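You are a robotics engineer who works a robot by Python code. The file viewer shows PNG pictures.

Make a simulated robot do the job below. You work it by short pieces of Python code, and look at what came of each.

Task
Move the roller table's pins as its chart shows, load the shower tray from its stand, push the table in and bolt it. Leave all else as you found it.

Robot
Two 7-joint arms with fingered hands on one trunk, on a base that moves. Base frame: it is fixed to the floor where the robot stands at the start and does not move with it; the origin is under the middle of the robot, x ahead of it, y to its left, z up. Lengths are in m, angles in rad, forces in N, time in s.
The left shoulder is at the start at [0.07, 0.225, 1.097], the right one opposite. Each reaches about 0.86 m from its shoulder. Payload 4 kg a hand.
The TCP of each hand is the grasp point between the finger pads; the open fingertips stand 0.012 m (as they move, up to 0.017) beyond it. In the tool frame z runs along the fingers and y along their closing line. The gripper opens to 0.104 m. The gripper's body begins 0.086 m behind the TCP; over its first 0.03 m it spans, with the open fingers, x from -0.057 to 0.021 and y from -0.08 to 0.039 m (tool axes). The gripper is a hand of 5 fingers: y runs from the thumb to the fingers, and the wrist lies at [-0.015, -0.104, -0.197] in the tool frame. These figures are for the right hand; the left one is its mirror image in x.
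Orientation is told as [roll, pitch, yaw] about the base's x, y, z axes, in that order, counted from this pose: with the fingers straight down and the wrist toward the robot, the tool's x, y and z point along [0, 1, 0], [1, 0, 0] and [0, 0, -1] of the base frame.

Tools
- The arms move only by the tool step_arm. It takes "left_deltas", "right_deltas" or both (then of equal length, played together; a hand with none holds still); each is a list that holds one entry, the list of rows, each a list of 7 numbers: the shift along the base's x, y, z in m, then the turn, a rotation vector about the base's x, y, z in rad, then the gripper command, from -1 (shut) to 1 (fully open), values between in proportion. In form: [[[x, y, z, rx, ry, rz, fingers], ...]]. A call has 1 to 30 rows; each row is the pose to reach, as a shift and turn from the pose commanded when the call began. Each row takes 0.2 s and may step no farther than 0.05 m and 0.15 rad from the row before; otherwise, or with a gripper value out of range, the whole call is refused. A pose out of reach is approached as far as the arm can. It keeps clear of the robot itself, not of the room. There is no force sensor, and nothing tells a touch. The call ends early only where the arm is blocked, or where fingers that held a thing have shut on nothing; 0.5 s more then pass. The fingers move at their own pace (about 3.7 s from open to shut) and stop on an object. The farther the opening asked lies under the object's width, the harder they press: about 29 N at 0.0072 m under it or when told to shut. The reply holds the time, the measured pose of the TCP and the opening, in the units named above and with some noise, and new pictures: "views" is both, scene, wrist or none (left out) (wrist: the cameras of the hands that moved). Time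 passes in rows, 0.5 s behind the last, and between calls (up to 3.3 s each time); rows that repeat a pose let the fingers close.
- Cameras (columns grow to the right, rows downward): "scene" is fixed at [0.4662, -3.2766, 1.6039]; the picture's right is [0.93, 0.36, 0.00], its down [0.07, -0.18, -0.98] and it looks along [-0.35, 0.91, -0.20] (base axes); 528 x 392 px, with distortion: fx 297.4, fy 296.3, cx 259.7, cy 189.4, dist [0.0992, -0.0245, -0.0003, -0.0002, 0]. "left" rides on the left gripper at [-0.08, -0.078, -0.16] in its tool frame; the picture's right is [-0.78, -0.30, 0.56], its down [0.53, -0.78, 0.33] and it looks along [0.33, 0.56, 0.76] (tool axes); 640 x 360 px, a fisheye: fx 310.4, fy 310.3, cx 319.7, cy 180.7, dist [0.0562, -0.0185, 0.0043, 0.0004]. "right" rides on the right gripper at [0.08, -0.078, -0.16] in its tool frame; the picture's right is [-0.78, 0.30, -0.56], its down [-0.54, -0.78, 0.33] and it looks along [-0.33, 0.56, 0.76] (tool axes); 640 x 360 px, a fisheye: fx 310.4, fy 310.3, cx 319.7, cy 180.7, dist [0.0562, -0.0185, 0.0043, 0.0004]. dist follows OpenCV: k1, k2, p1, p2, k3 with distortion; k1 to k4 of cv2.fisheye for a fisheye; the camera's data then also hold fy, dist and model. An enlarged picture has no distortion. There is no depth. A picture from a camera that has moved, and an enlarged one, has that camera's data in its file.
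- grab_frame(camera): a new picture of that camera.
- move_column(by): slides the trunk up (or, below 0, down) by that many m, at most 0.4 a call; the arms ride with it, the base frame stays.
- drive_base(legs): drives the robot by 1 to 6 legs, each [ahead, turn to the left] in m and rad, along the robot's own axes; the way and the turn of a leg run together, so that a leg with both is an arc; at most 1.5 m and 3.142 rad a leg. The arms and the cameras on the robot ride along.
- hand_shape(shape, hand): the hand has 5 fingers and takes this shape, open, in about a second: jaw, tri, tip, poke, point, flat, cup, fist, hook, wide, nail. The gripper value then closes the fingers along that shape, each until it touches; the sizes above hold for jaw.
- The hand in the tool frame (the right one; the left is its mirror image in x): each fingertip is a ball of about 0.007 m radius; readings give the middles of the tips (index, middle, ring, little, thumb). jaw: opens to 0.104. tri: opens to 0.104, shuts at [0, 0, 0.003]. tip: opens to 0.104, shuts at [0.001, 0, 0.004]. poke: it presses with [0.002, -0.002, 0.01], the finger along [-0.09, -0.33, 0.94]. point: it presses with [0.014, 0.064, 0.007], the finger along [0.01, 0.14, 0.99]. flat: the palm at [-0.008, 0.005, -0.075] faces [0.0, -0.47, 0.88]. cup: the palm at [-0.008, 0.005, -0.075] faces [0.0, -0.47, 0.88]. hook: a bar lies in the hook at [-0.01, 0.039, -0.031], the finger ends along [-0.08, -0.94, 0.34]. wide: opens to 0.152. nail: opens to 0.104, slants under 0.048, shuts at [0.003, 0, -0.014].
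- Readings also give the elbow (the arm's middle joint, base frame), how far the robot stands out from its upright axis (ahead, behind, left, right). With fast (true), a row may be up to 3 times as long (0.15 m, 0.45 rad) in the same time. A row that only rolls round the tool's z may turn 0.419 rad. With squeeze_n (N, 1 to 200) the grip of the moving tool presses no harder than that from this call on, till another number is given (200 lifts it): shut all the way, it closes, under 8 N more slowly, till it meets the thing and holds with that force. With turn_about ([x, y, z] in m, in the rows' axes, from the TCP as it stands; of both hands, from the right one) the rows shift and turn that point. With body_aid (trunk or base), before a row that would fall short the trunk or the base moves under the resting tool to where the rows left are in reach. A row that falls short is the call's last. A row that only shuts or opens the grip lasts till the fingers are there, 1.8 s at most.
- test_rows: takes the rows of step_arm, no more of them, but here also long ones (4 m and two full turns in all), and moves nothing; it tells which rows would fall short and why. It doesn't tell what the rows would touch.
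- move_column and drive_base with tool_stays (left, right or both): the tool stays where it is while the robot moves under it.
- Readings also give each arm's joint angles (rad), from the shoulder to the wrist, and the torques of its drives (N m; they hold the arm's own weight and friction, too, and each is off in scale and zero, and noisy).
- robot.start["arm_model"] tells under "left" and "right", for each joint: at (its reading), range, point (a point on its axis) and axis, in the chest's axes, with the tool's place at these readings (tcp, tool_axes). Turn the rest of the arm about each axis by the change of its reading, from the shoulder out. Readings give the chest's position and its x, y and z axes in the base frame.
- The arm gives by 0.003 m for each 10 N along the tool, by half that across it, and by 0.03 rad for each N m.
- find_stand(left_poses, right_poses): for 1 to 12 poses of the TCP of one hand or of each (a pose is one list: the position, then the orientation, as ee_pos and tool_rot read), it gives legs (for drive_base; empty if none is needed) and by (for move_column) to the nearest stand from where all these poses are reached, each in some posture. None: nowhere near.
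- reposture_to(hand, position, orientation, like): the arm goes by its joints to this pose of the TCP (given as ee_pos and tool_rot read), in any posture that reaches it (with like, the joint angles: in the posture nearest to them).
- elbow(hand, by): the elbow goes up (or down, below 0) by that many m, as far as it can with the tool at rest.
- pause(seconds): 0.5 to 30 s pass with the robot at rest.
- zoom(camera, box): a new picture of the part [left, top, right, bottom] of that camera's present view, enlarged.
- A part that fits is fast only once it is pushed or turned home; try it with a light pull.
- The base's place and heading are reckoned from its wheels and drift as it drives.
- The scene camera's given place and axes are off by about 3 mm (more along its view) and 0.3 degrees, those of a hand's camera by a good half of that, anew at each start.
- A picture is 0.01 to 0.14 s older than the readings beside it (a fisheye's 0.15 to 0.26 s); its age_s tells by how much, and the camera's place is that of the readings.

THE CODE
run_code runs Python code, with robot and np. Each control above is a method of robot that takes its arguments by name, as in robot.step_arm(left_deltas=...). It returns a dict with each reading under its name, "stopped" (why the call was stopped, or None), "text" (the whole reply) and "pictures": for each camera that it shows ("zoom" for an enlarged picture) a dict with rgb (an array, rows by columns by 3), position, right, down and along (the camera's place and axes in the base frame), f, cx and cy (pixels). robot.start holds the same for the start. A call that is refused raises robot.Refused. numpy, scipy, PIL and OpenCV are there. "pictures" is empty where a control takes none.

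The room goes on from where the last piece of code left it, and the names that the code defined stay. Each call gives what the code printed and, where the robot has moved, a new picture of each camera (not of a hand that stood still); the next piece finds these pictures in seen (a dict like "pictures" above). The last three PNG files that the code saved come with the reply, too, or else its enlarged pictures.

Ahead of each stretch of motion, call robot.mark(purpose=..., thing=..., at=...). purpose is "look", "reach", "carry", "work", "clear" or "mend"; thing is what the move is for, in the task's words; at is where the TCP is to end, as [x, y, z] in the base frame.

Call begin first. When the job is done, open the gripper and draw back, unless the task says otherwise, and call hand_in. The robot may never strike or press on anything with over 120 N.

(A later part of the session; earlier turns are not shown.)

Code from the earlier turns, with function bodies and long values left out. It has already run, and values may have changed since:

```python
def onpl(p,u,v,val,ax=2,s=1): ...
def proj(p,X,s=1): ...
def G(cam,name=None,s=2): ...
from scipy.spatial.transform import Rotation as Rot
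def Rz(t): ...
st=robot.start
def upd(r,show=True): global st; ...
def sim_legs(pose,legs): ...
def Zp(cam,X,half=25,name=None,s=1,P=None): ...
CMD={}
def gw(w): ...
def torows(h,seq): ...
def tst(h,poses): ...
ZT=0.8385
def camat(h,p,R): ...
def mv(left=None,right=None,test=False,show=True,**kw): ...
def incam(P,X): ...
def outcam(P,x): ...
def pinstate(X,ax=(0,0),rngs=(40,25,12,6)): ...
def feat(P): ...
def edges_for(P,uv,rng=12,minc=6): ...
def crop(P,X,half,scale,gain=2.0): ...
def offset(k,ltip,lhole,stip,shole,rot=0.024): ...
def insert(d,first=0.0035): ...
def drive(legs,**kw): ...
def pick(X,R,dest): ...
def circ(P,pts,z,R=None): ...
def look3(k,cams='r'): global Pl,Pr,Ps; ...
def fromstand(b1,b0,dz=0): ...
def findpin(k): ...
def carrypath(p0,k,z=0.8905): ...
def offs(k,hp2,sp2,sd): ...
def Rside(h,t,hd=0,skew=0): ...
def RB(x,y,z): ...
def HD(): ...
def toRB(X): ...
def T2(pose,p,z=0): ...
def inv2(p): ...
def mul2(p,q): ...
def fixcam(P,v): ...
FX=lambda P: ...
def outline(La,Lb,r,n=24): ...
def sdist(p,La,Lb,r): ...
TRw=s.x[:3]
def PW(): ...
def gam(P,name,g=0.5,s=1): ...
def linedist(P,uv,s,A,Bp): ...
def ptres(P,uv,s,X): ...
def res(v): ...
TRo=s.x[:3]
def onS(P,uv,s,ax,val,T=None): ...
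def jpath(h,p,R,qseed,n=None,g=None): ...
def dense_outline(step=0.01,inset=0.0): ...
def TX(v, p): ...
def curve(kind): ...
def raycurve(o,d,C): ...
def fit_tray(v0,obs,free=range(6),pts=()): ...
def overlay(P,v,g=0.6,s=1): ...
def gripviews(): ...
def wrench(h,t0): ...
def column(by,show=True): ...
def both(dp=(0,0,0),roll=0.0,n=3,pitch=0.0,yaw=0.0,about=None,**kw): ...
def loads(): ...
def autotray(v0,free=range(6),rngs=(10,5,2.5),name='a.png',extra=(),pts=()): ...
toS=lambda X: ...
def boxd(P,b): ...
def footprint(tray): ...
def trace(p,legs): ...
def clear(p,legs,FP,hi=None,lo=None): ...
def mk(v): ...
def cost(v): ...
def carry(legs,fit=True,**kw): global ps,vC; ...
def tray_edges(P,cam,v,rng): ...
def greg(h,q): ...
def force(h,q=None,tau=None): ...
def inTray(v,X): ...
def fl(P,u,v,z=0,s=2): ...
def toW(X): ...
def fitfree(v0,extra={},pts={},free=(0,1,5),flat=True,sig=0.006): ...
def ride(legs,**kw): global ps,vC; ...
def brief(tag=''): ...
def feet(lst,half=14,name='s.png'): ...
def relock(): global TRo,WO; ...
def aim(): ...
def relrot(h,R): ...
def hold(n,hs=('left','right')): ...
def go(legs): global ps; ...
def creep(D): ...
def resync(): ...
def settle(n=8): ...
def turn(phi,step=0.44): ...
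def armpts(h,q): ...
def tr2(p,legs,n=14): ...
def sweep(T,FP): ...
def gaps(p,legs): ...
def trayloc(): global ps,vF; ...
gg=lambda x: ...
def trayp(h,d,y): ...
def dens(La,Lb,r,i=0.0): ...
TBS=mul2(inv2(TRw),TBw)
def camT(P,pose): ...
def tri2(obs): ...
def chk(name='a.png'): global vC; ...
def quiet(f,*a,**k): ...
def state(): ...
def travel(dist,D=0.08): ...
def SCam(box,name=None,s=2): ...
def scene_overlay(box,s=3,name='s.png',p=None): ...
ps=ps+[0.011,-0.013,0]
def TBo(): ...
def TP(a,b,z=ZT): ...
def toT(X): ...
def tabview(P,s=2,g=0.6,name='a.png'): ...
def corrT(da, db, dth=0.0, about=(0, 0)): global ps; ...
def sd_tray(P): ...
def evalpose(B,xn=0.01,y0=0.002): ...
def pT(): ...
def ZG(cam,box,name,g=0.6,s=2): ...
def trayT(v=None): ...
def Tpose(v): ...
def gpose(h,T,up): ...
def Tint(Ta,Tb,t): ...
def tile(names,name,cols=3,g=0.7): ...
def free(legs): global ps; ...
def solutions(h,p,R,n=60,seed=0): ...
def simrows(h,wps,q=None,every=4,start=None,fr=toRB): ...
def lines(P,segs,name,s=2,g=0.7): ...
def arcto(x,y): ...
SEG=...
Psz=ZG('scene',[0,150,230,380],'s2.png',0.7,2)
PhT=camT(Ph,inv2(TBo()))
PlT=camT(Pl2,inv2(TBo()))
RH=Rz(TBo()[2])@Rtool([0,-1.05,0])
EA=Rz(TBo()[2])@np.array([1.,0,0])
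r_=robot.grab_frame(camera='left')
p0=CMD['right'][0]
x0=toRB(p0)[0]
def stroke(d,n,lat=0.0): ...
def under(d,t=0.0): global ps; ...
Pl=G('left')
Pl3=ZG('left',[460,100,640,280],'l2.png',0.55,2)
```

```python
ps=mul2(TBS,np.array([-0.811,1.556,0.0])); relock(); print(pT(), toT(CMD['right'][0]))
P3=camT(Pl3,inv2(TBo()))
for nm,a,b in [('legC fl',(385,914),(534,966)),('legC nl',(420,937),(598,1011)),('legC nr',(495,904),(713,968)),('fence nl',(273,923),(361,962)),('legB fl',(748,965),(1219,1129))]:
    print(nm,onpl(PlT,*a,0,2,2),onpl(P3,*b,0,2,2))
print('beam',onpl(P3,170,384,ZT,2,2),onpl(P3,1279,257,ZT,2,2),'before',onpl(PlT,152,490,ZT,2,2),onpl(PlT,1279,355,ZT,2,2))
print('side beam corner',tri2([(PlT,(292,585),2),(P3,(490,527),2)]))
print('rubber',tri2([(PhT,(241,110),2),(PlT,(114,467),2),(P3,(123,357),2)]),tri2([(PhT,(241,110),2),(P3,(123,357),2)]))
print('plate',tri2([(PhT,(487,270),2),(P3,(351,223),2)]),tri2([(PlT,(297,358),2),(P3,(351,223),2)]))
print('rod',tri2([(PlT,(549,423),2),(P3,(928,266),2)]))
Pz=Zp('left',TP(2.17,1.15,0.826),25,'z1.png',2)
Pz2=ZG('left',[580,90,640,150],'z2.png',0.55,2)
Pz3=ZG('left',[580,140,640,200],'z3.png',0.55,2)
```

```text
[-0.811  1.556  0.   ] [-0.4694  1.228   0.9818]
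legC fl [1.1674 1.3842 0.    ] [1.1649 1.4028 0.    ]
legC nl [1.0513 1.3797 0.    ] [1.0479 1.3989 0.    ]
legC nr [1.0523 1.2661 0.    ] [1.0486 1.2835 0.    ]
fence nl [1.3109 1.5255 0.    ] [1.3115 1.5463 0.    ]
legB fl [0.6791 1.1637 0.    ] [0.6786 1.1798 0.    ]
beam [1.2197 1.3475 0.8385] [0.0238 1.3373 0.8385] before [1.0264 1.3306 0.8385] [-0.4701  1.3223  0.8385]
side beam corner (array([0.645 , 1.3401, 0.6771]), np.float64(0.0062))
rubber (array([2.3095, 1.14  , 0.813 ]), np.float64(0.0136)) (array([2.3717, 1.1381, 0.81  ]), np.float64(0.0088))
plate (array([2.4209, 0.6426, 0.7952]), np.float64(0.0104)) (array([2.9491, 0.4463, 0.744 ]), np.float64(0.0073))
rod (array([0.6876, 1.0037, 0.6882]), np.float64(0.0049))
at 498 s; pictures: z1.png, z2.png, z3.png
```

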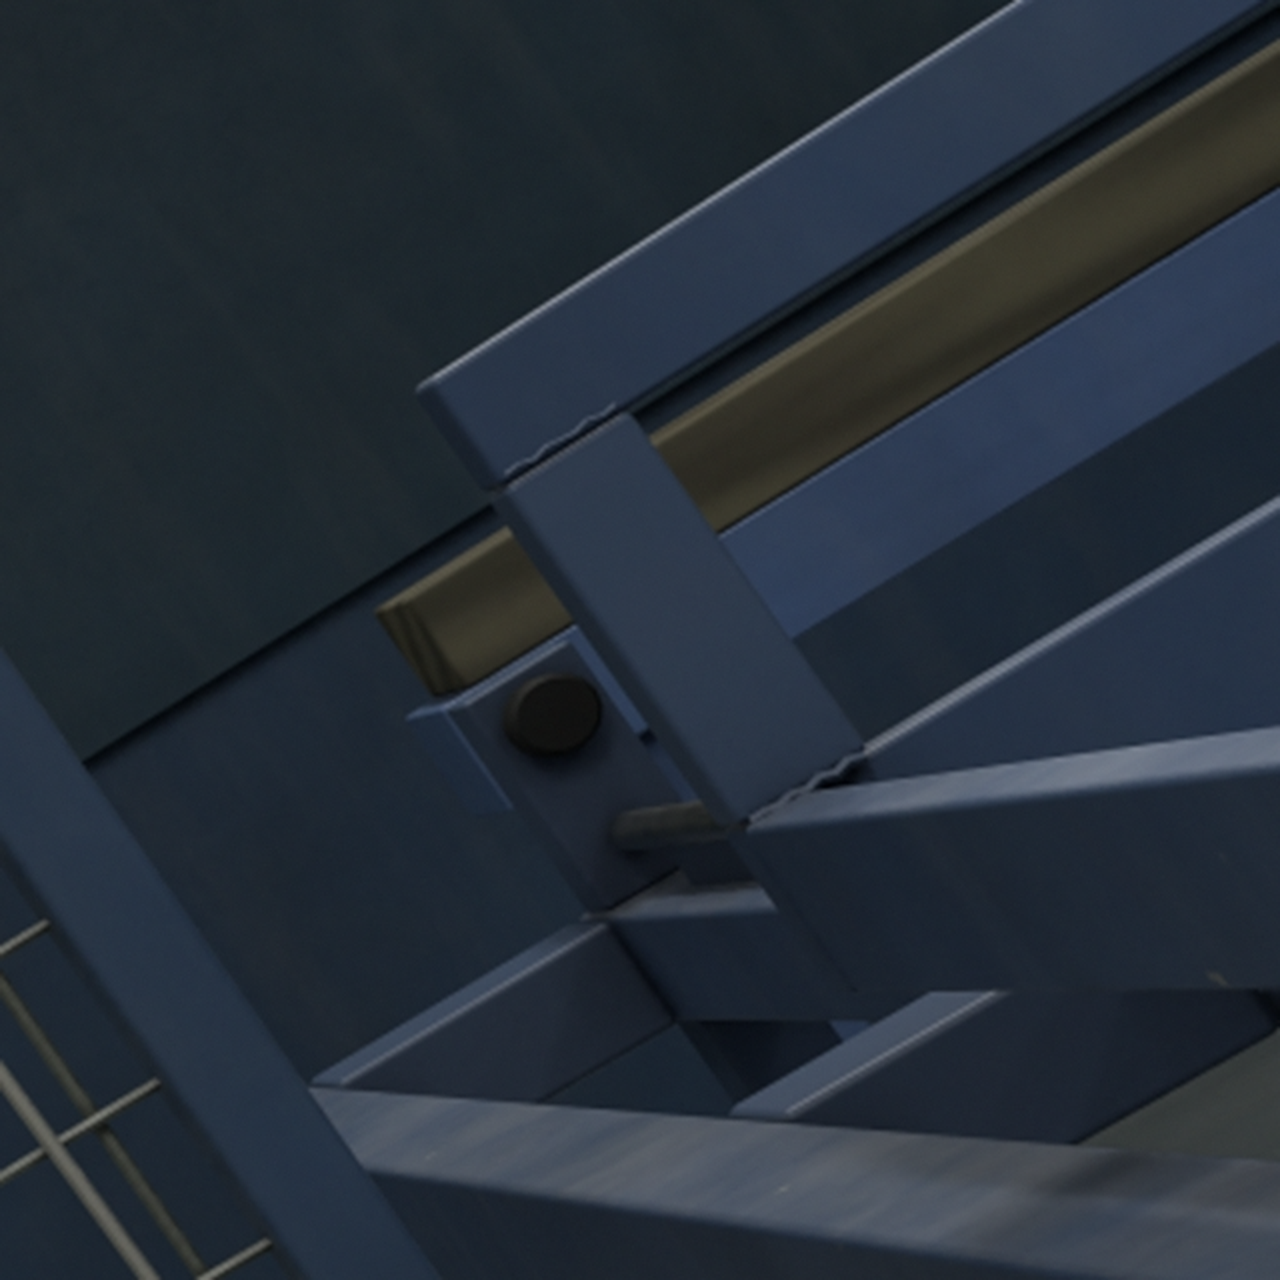

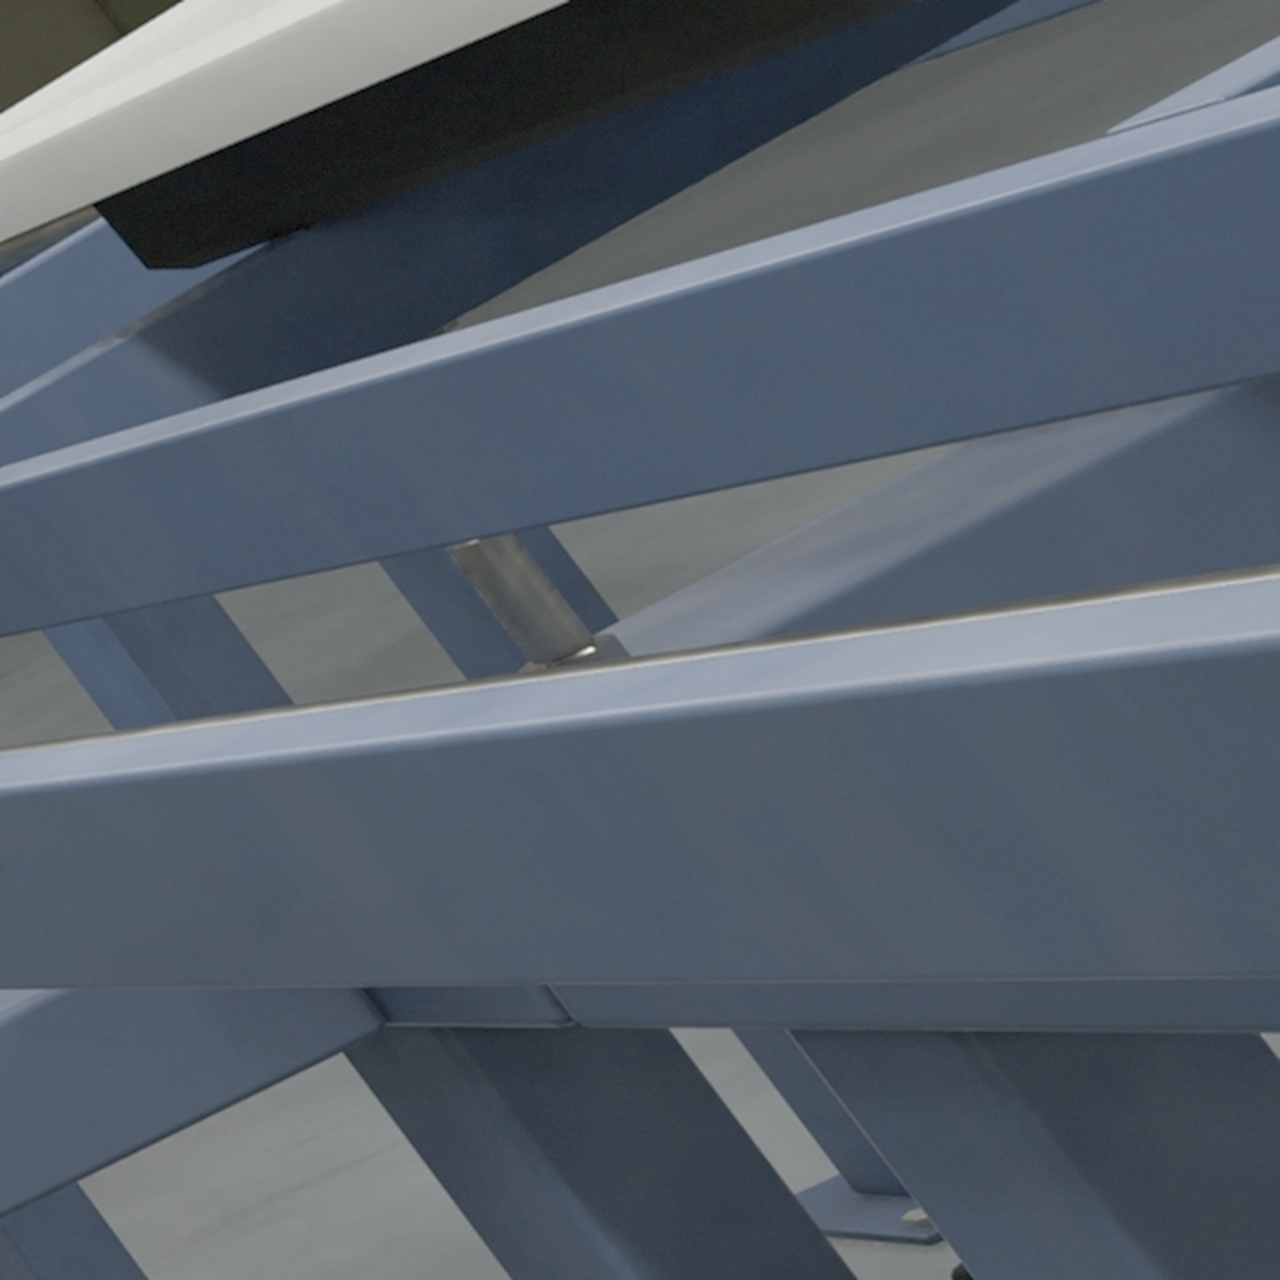

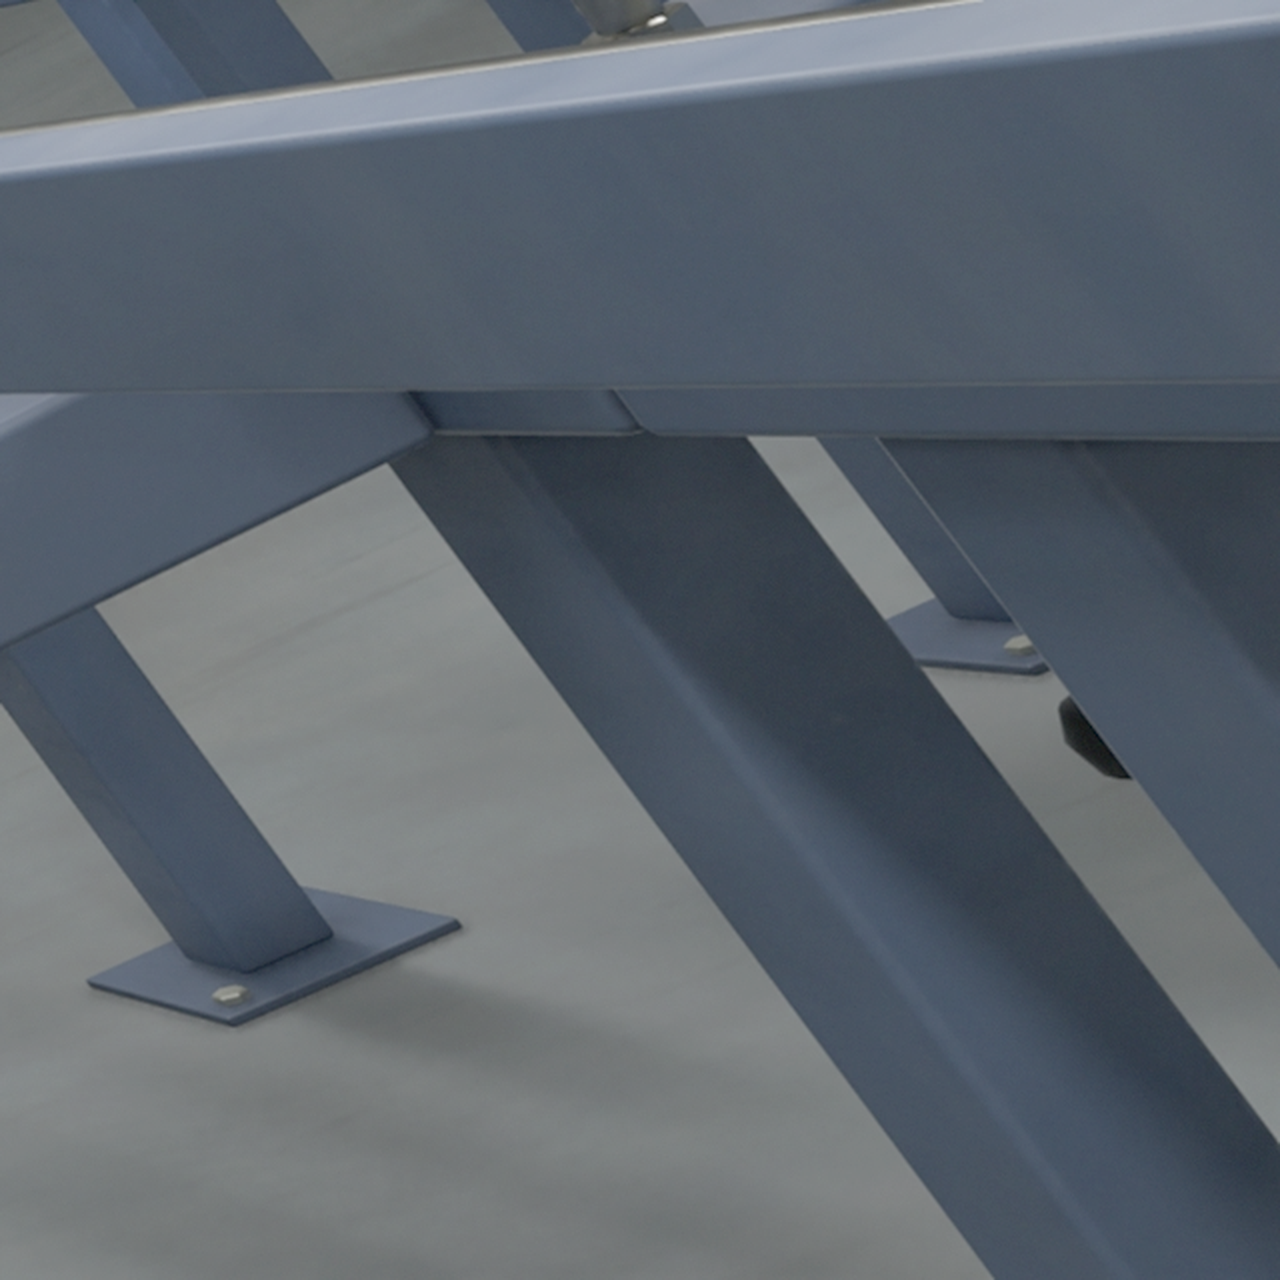

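```python
corrT(-0.002,0.018,0.008,about=(1.05,1.35)); P3=camT(Pl3,inv2(TBo())); Pz_T=camT(Pz,inv2(TBo())); Pz2T=camT(Pz2,inv2(TBo())); Pz3T=camT(Pz3,inv2(TBo()))
print('rubber',tri2([(PhT,(241,110),2),(PlT,(114,467),2),(P3,(123,357),2)]))
print('rod',tri2([(PlT,(549,423),2),(P3,(928,266),2)]))
print(toT(CMD['right'][0]))
robot.mark(purpose='work',thing='push the table in',at=[float(x) for x in TP(0.48,1.222,0.984)])
stroke(0.5,22,lat=0.001)
print(toRB(CMD['right'][0]),toT(CMD['right'][0]), st['right_fingertips'])
Pl4=ZG('left',[460,60,640,240],'l2.png',0.55,2); P4=camT(Pl4,inv2(TBo()))
Psz3=ZG('scene',[0,150,230,380],'s2.png',0.7,2)
```

```text
robot in table frame [-0.8074  1.5529 -0.008 ]
rubber (array([2.1709, 1.1521, 0.8235]), np.float64(0.0091))
rod (array([0.6222, 1.0298, 0.705 ]), np.float64(0.0015))
[-0.4685  1.2221  0.9818]
503.0 right [-1.5583, -2.7184, 0.982] err [2.1 0.2 0.2] rerr [0.008 0.003 0.004] w 0.0249 q [0.822, 0.127, 0.232, 0.625, -0.862, 0.36, 0.756] el [-1.0506, -2.8463, 1.0434] tau [20.57, 3.61, -0.46, 9.29, 0.84, 0.9, 0.47]
stroke 503.0 None tilt 0.001 0.0 cz 1.2515 | l err [-2.  1. -1.] F [-6.  3. -5.] | r err [-2. -0.  0.] F [12. -1. -8.]
[ 0.8418 -0.323   0.9818] [0.0315 1.2231 0.9818] [[0.0054, 0.019, 0.0028], [-0.0103, 0.0056, 0.0014], [-0.0277, 0.0159, 0.0], [-0.0422, 0.0331, -0.0128], [0.001, -0.0344, 0.0049]]
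at 503 s; pictures: scene, right, l2.png, s2.png
```

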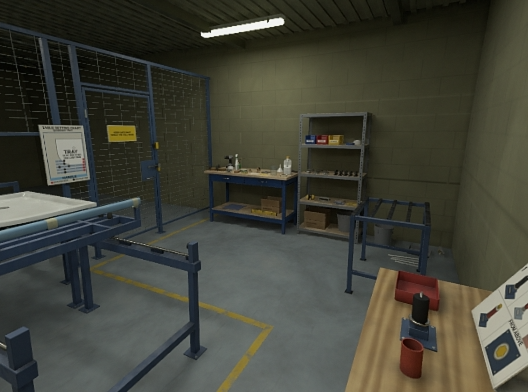

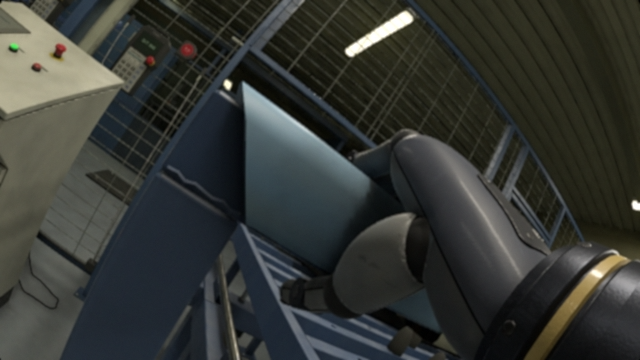

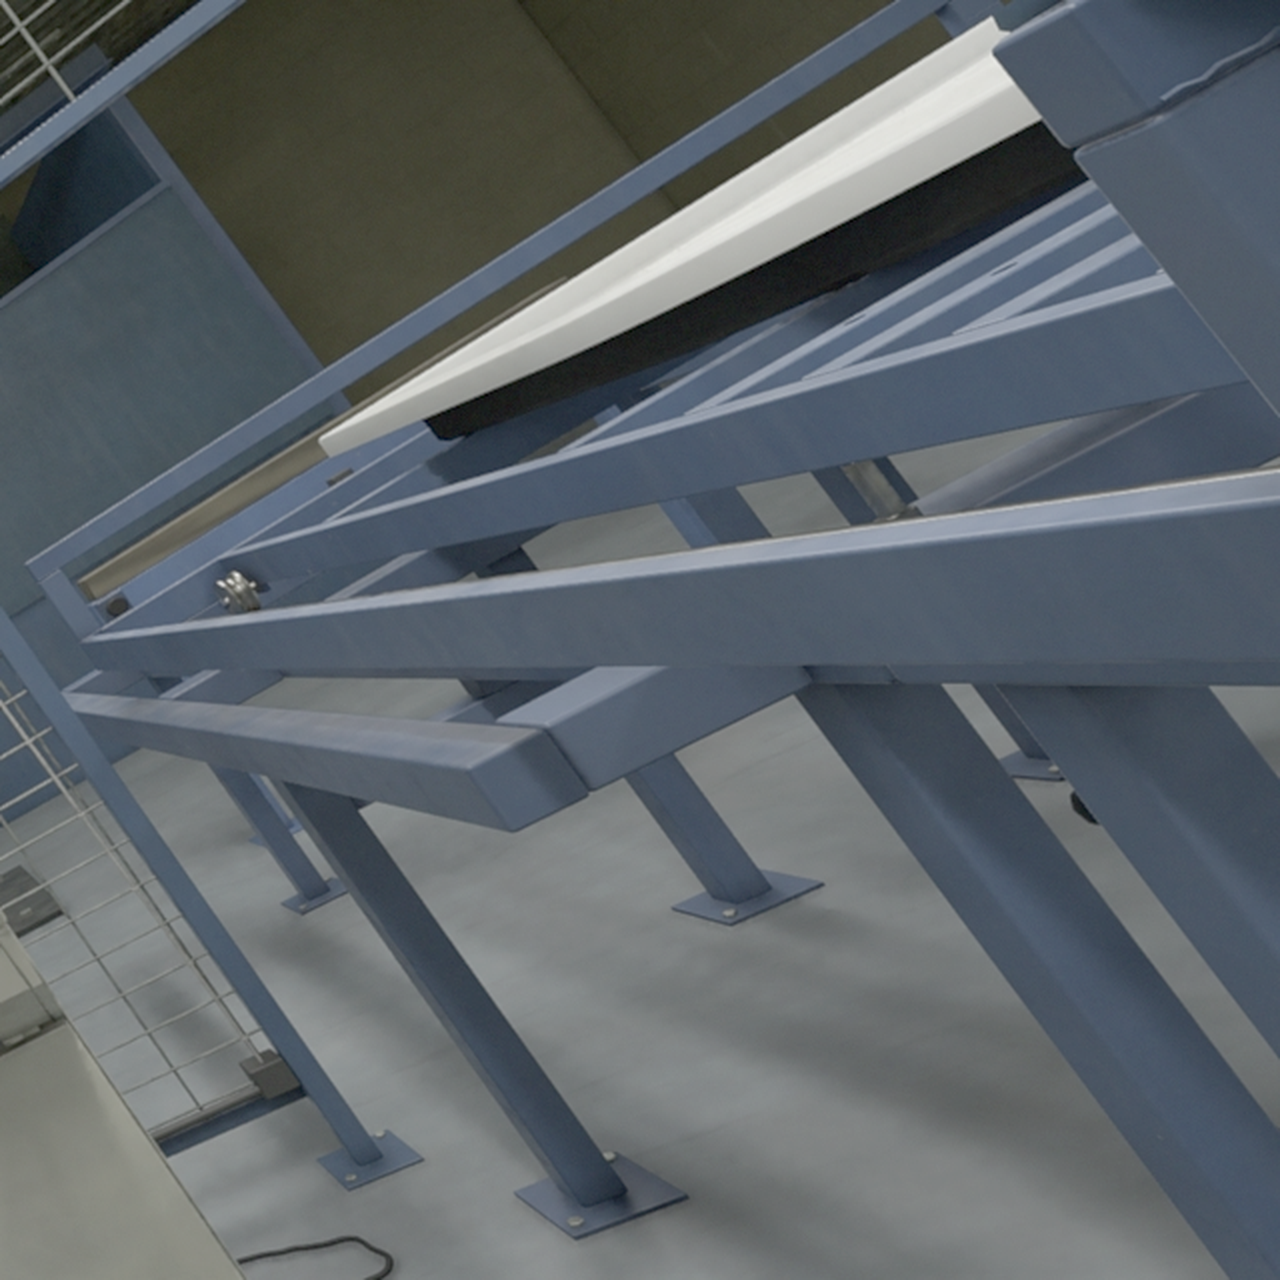

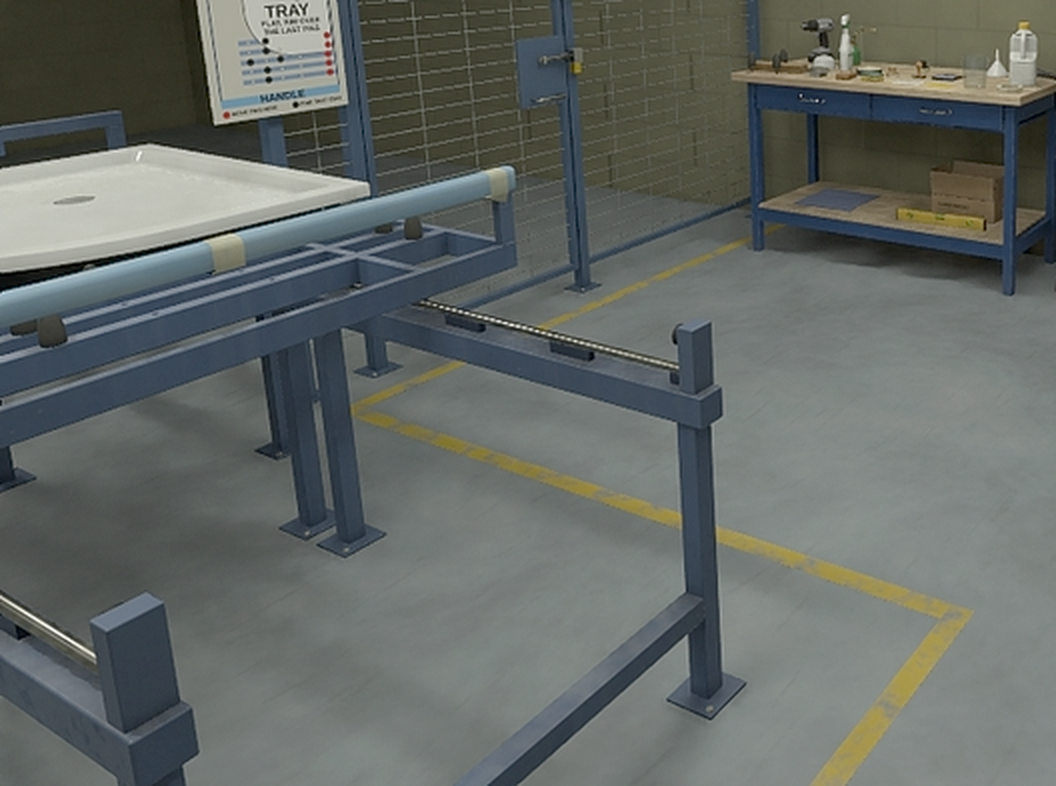

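```python
def shifted(P,d): Q=dict(P); Q['position']=P['position']-np.array([d,0,0]); return Q
print('far post foot (table coords)',tri2([(shifted(P3,0.202),(170,384),2),(shifted(P4,0.70),(84,642),2),(PlT,(150,489),2),(PhT,(110,103),2)]))
pb=ps.copy()
robot.mark(purpose='work',thing='push the table in',at=[float(x) for x in TP(0.48,1.222,0.984)])
under(0.515)
ps=sim_legs(pb,[[0.515,0]]); relock(); print(pT(),toRB(CMD['right'][0]),toT(CMD['right'][0]))
Pl=G('left'); lines(Pl,SEG,'l.png',2,0.6)
Pl5=ZG('left',[470,100,640,310],'l2.png',0.55,2)
```

```text
far post foot (table coords) (array([0.9674, 1.3397, 0.8487]), np.float64(0.0077))
stopped None t 513.7 base [-1.2709, -3.0885, 3.0] chest [-1.2761, -3.0914, 1.2516]
left [-1.7853, -3.2652, 1.0309] [-0.004, -1.004, 2.996] w 0.0515 q [-0.368, 0.579, -0.147, 2.367, -0.787, -0.536, 1.189] el [-1.3204, -3.49, 0.9859] tau [3.54, 7.17, 2.38, 6.66, -0.66, 0.39, 0.0]
right [-1.5505, -2.72, 0.9811] [-0.055, -1.062, 3.054] w 0.0249 q [-0.887, -0.072, 0.518, 2.321, -0.757, 0.48, 1.094] el [-1.0758, -2.9027, 1.0286] tau [-1.5, 3.67, 0.25, 7.93, 0.89, 0.51, 0.42]
odom T [-0.305   1.5509 -0.007 ]
pT [-0.305   1.5509 -0.007 ] tool shift [ 0.0099 -0.0014 -0.0007]
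under 513.7 None tilt 0.0018 -0.0001 cz 1.2516 | l err [-1.  1.  1.] F [-5.  4. -5.] | r err [-2.  1.  0.] F [-20.   1.  -4.]
[-0.2925  1.5487 -0.008 ] [ 0.3303 -0.3264  0.981 ] [0.0352 1.2197 0.981 ]
at 514 s; pictures: scene, right, left, l.png, l2.png
```

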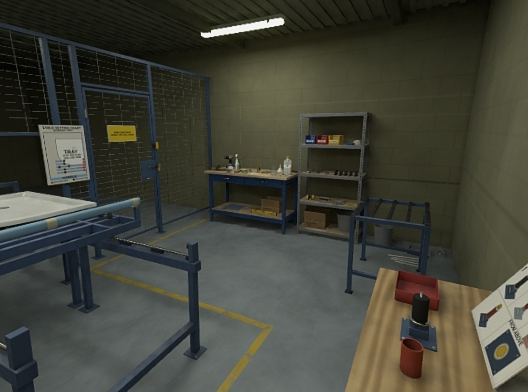

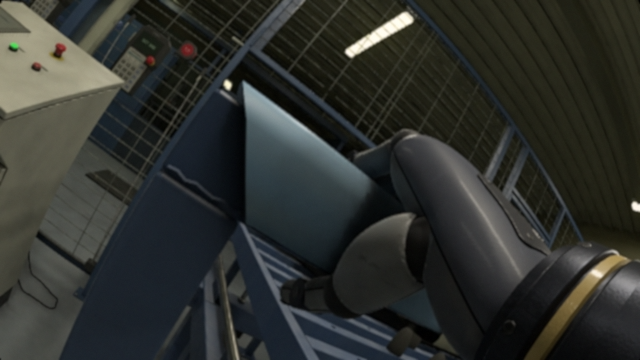

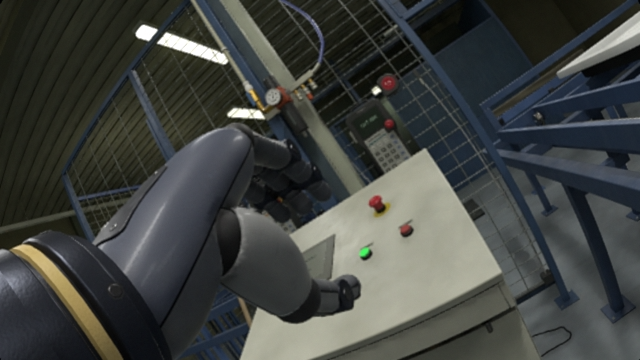

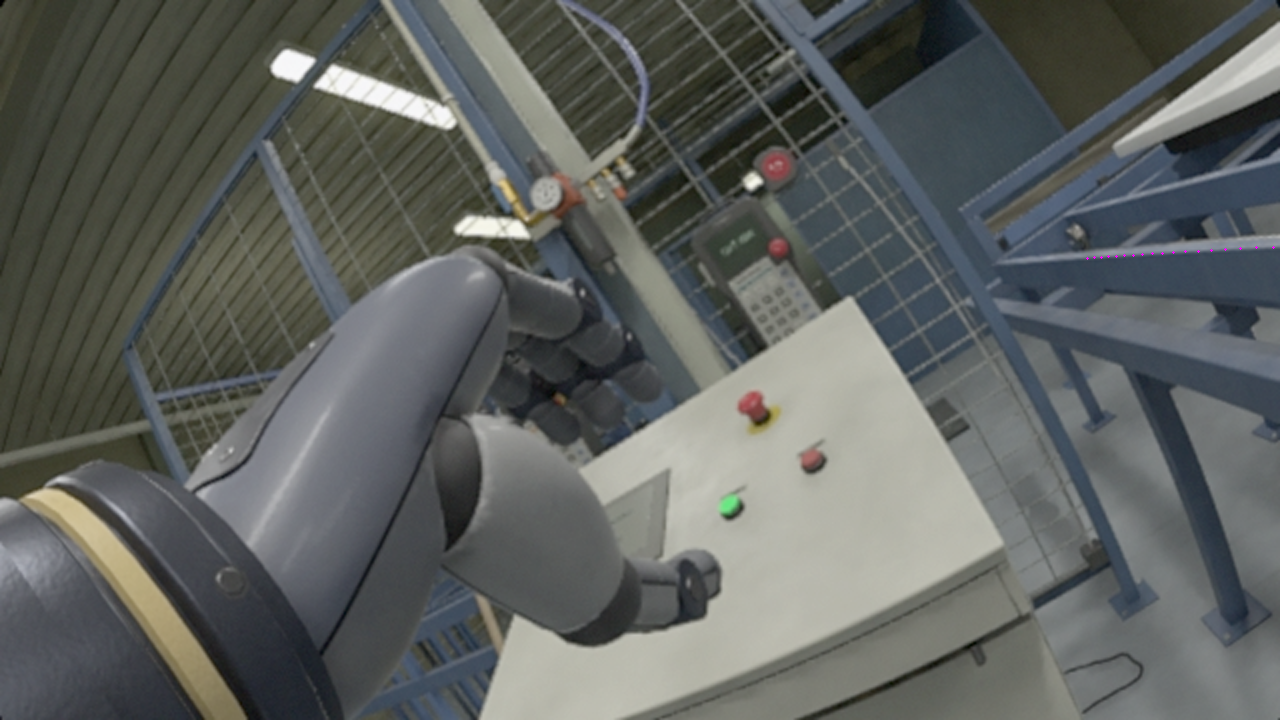

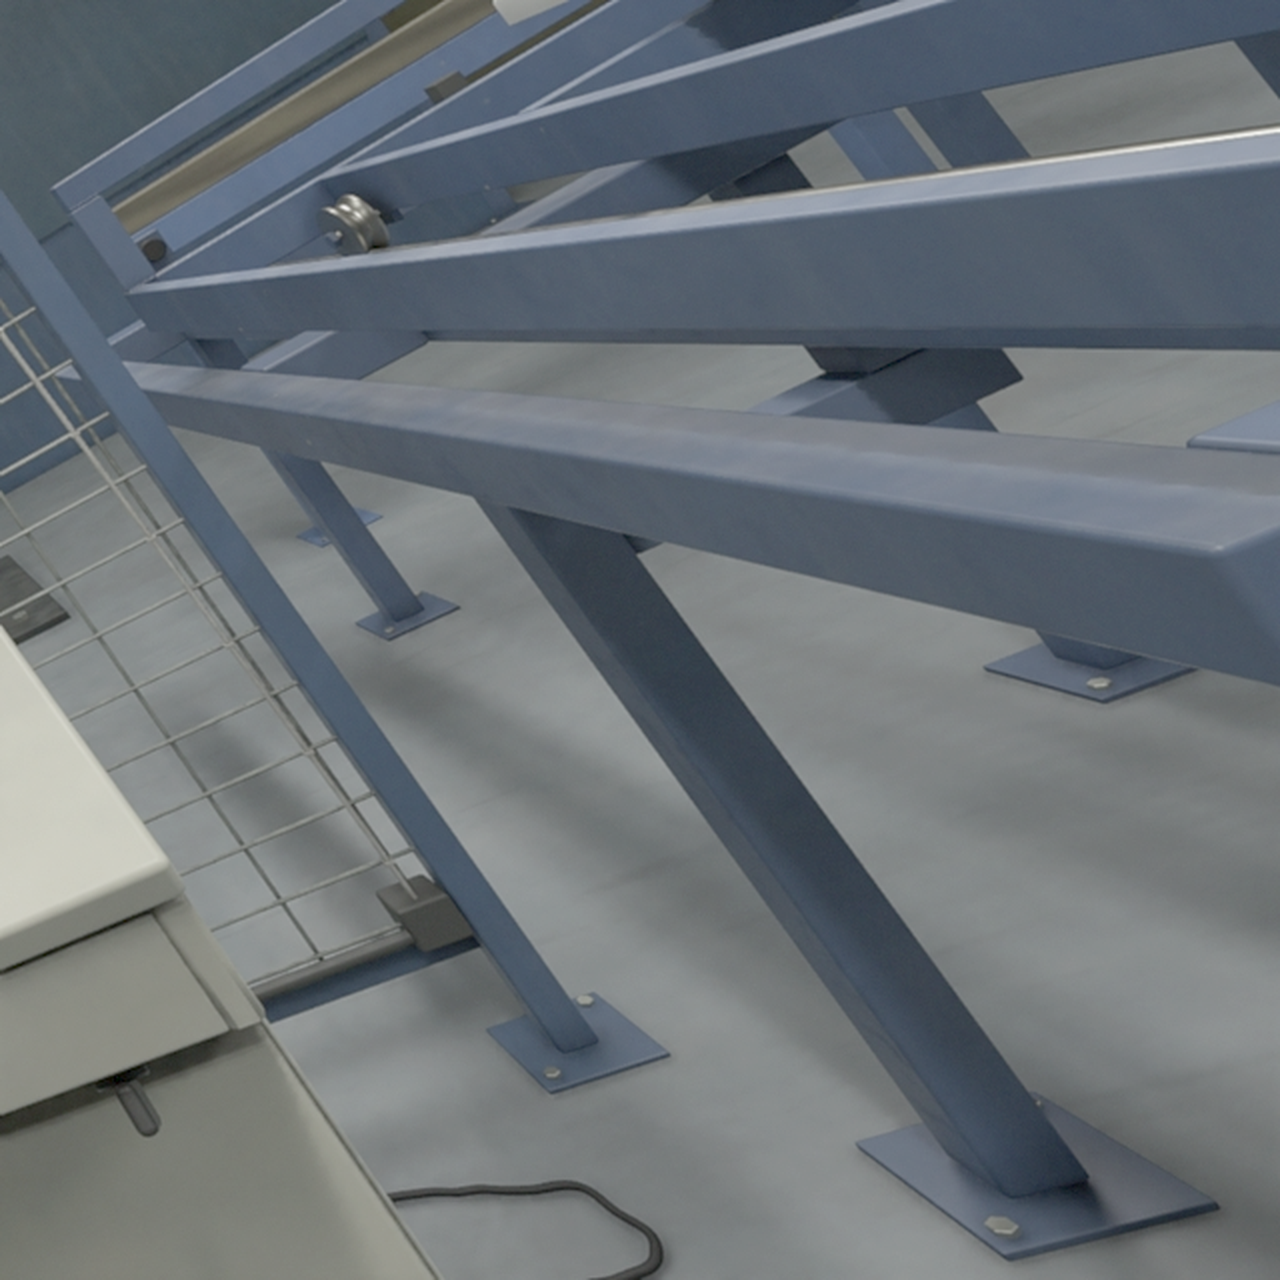

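```python
from scipy.optimize import least_squares
P5=camT(Pl5,inv2(TBo()))
V=[PlT,P3,P5]; SH=[0,0.202,0.703]
OB={'Cfl':[(385,914),(534,966),(857,1146)],'Cnl':[(420,937),(598,1011),(1011,1260)],'Cnr':[(495,904),(713,968),(1218,1206)],
'Fnl':[(273,923),(361,962),(552,1092)],'Fnr':[(327,898),(439,929),(669,1054)],'Ffl':[(253,905),(330,930),(486,1030)],
'side':[(292,585),(490,527),(1219,547)],'rub':[(114,467),(123,357),(153,250)],'Mfl':[(533,708),(697,670),(984,668)],'Mnl':[(569,719),(758,687),(1104,702)],
'Dfl':[(251,720),(291,665),(356,624)],'Dnl':[(267,726),(314,675),(387,640)],
'*foot':[(150,489),(168,384),(129,293)],'*top':[(88,403),(92,277),(53,187)]}
def perturb(P,x):
    Q=dict(P); R=Rot.from_rotvec(x[3:]).as_matrix()
    for k in ('right','down','along'): Q[k]=R@P[k]
    Q['position']=P['position']+x[:3]; return Q
def views(x): return [V[0],perturb(V[1],x[:6]),perturb(V[2],x[6:12])]
def pts(x):
    W=views(x); return {k:tri2([(shifted(W[i],SH[i]) if k[0]=='*' else W[i],uv,2) for i,uv in enumerate(o)])[0] for k,o in OB.items()}
def res(x):
    W=views(x); X=pts(x); r=[]
    for k,o in OB.items():
        for i,uv in enumerate(o): r+=list(proj(shifted(W[i],SH[i]) if k[0]=='*' else W[i],X[k],2)[0]-uv)
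        if k[1:] in('fl','nl','nr'): r.append(X[k][2]/0.01)
    return np.r_[r,x/np.tile([.008,.008,.002,.002,.002,.01],2)]
s_=least_squares(res,np.zeros(12),x_scale=0.005); print(s_.x.round(4),np.sqrt(np.mean(s_.fun**2)))
for k,v in pts(s_.x).items(): print(k,v.round(3))
```

```text
[-0.0022 -0.0035  0.0017 -0.0019  0.0003  0.0039 -0.0072  0.0025 -0.0022 -0.0013 -0.0012  0.007 ] 0.5535262055885685
Cfl [ 1.172  1.384 -0.002]
Cnl [1.048 1.382 0.002]
Cnr [1.05  1.266 0.002]
Fnl [ 1.324  1.525 -0.005]
Fnr [ 1.323  1.423 -0.004]
Ffl [ 1.43   1.526 -0.005]
side [0.597 1.347 0.692]
rub [2.391 1.113 0.803]
Mfl [ 1.692  0.871 -0.   ]
Mnl [ 1.574  0.871 -0.001]
Dfl [2.475 1.176 0.004]
Dnl [ 2.376  1.17  -0.001]
*foot [0.985 1.34  0.845]
*top [0.962 1.346 1.014]
at 514 s; pictures: none, as the robot has not moved
```

```python
W=views(s_.x); print('rod',tri2([(W[0],(549,423),2),(W[1],(928,266),2)]))
def SCT(P): return camT(camT(FX(P),inv2(TRw)),inv2(TBS))
S0,S3=SCT(Psz),SCT(Psz3); print(S0['position'])
print('far right top',tri2([(S0,(250,132),2),(shifted(S3,0.702),(122,113),2)]),onpl(S0,250,132,1.012,2,2),onpl(shifted(S3,0.702),122,113,1.012,2,2))
print('front right foot',tri2([(S0,(742,288),2),(shifted(S3,0.702),(514,242),2)]))
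for b in (1.317,1.33): print(b,[onpl(shifted(W[i],SH[i]),*OB['*foot'][i],b,1,2).round(3) for i in range(3)])
Pz=ZG('right',[190,220,330,360],'z1.png',0.5,2)
Pz2=ZG('scene',[0,165,50,215],'z2.png',0.6,2)
Pz3=ZG('scene',[0,215,90,305],'z3.png',0.6,2)
```

```text
rod (array([0.6306, 1.0257, 0.7043]), np.float64(0.0003))
[-2.0452  1.6072  1.6032]
far right top (array([ 1.0812, -0.0897,  1.0051]), np.float64(0.0022)) [ 1.056  -0.0767  1.012 ] [ 1.0235 -0.0634  1.012 ]
front right foot (array([-0.6913, -0.0934,  0.8317]), np.float64(0.0001))
1.317 [array([1.106, 1.317, 0.833]), array([1.09 , 1.317, 0.833]), array([1.091, 1.317, 0.831])]
1.33 [array([1.038, 1.33 , 0.84 ]), array([1.031, 1.33 , 0.84 ]), array([1.033, 1.33 , 0.838])]
at 514 s; pictures: z1.png, z2.png, z3.png
```

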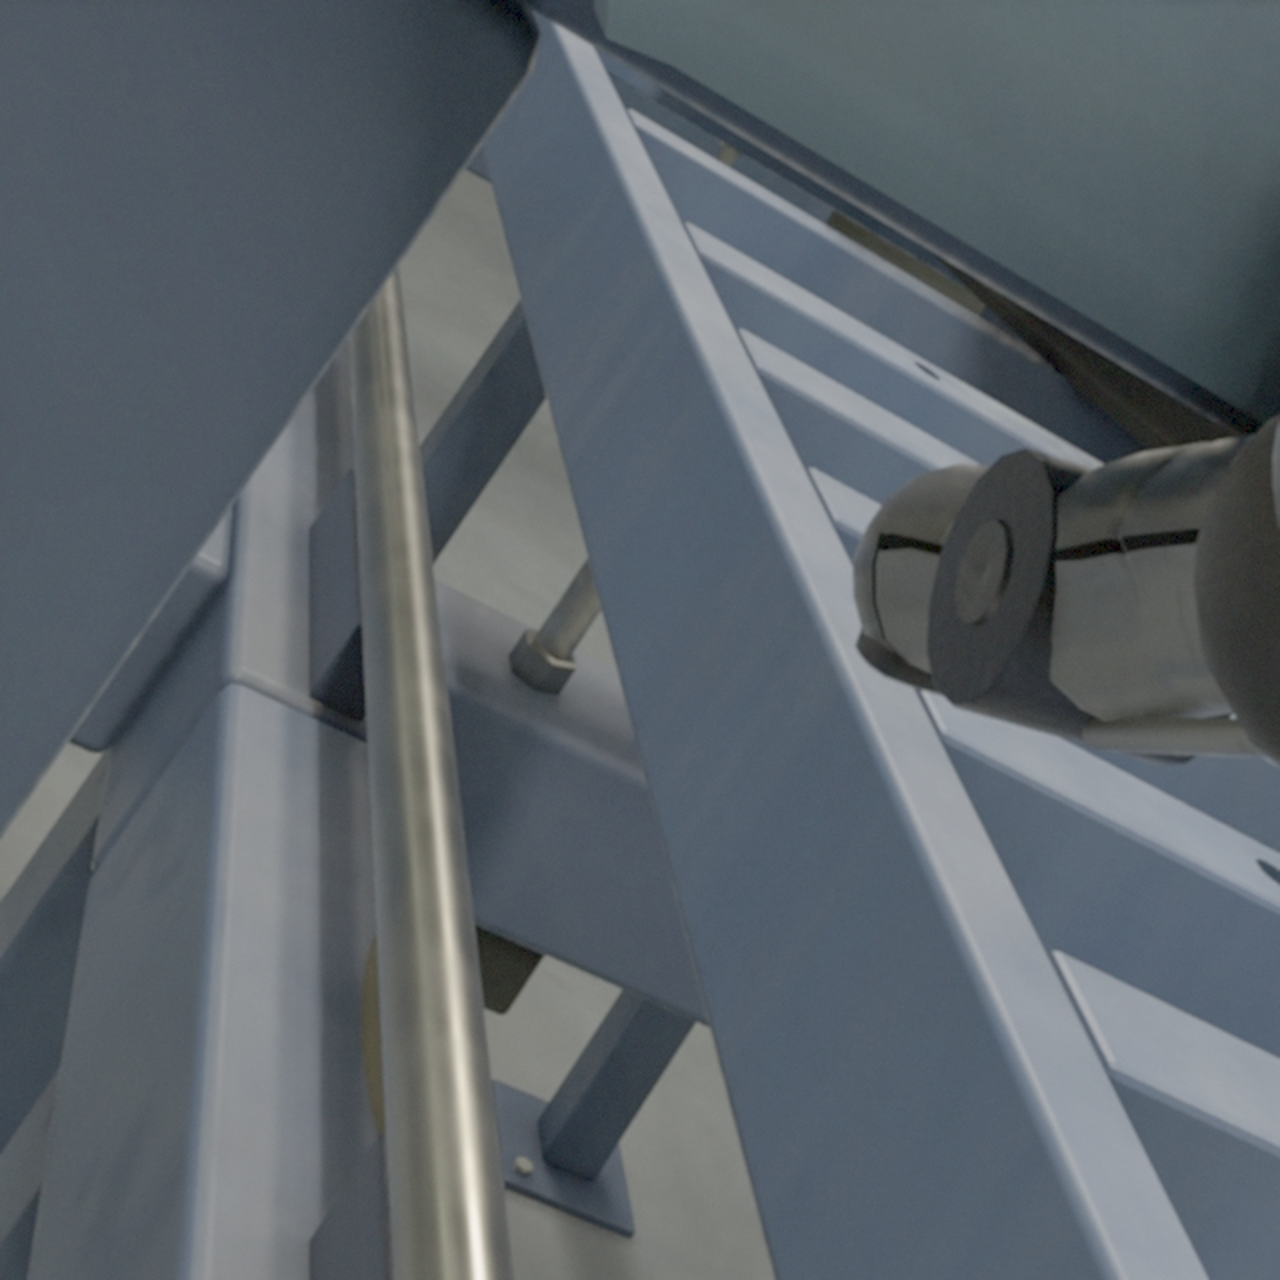

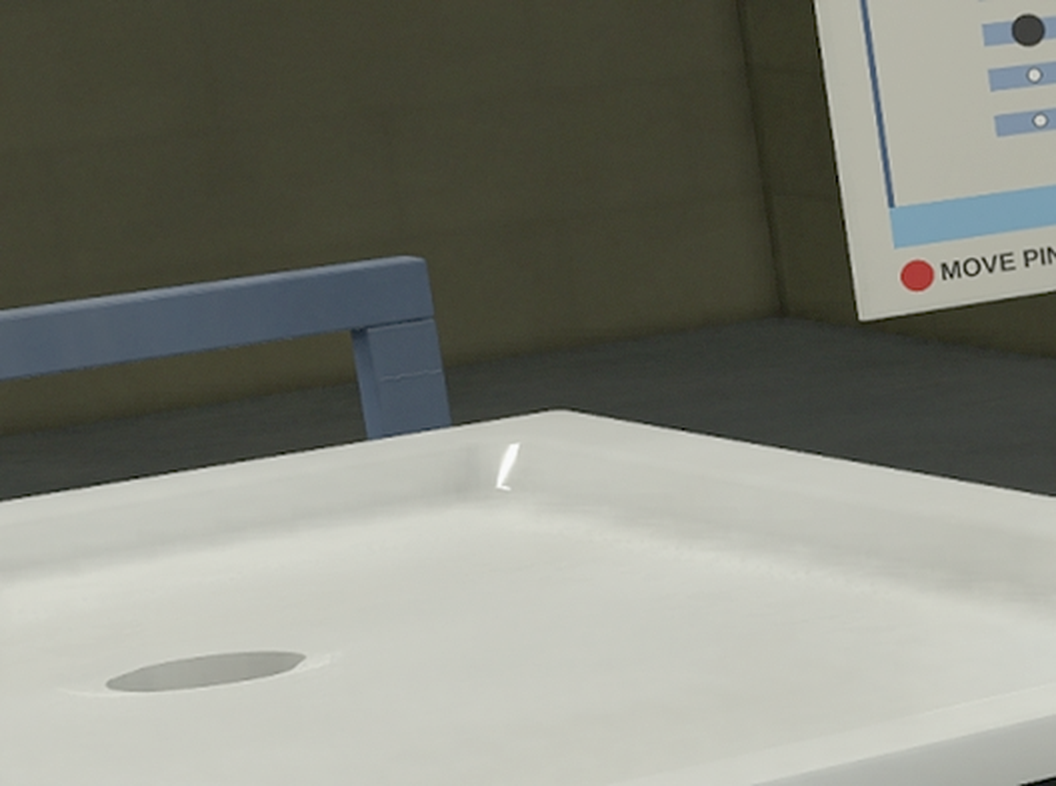

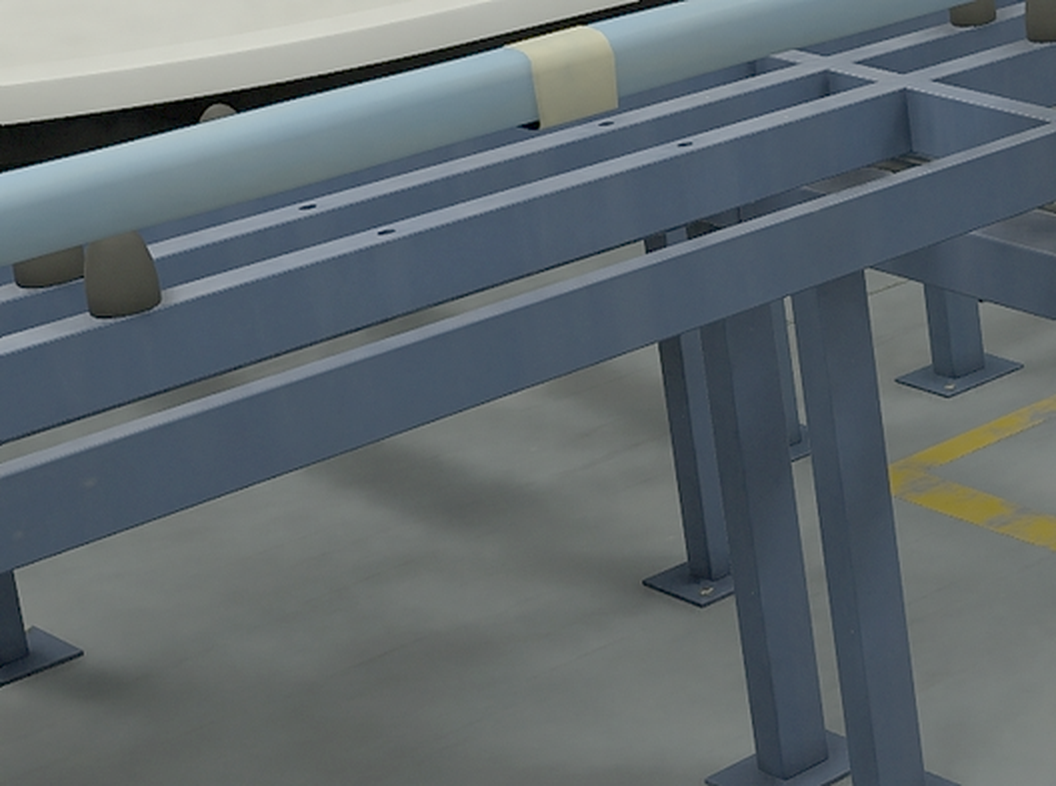

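```python
corrT(0.007,-0.001,-0.007,about=(-0.2,1.55))
PzR=camT(Pz,inv2(TBo()))
robot.mark(purpose='work',thing='push the table in',at=[float(x) for x in TP(0.63,1.222,0.984)])
print(toT(CMD['right'][0]))
stroke(0.48,22,lat=-0.002)
print(toRB(CMD['right'][0]),toT(CMD['right'][0]), st['right_fingertips'])
Pl6=ZG('left',[465,100,525,160],'l2.png',0.55,2); P6=camT(Pl6,inv2(TBo()))
Pz=ZG('right',[190,220,330,360],'z1.png',0.5,2)
```

```text
robot in table frame [-0.2994  1.549  -0.001 ]
[0.0305 1.2223 0.981 ]
518.6 right [-2.0276, -2.6538, 0.9823] err [-0.8 -4.3  1.3] rerr [ 0.011  0.    -0.   ] w 0.0246 q [0.628, 0.19, 0.072, 0.941, -0.845, 0.218, 0.934] el [-1.5085, -2.7651, 1.0007] tau [19.0, 7.61, 3.1, 8.48, 0.66, 0.12, 0.23]
stroke 518.6 None tilt 0.0007 -0.001 cz 1.2511 | l err [-1.  0. -1.] F [-6.  3. -5.] | r err [0. 4. 1.] F [ 8.  5. -6.]
[ 0.8104 -0.3279  0.981 ] [0.5105 1.2203 0.981 ] [[0.0054, 0.019, 0.0028], [-0.0103, 0.0056, 0.0014], [-0.0263, 0.0139, 0.0002], [-0.0426, 0.0312, -0.0132], [0.0021, -0.0354, 0.0048]]
at 519 s; pictures: scene, right, l2.png, z1.png
```

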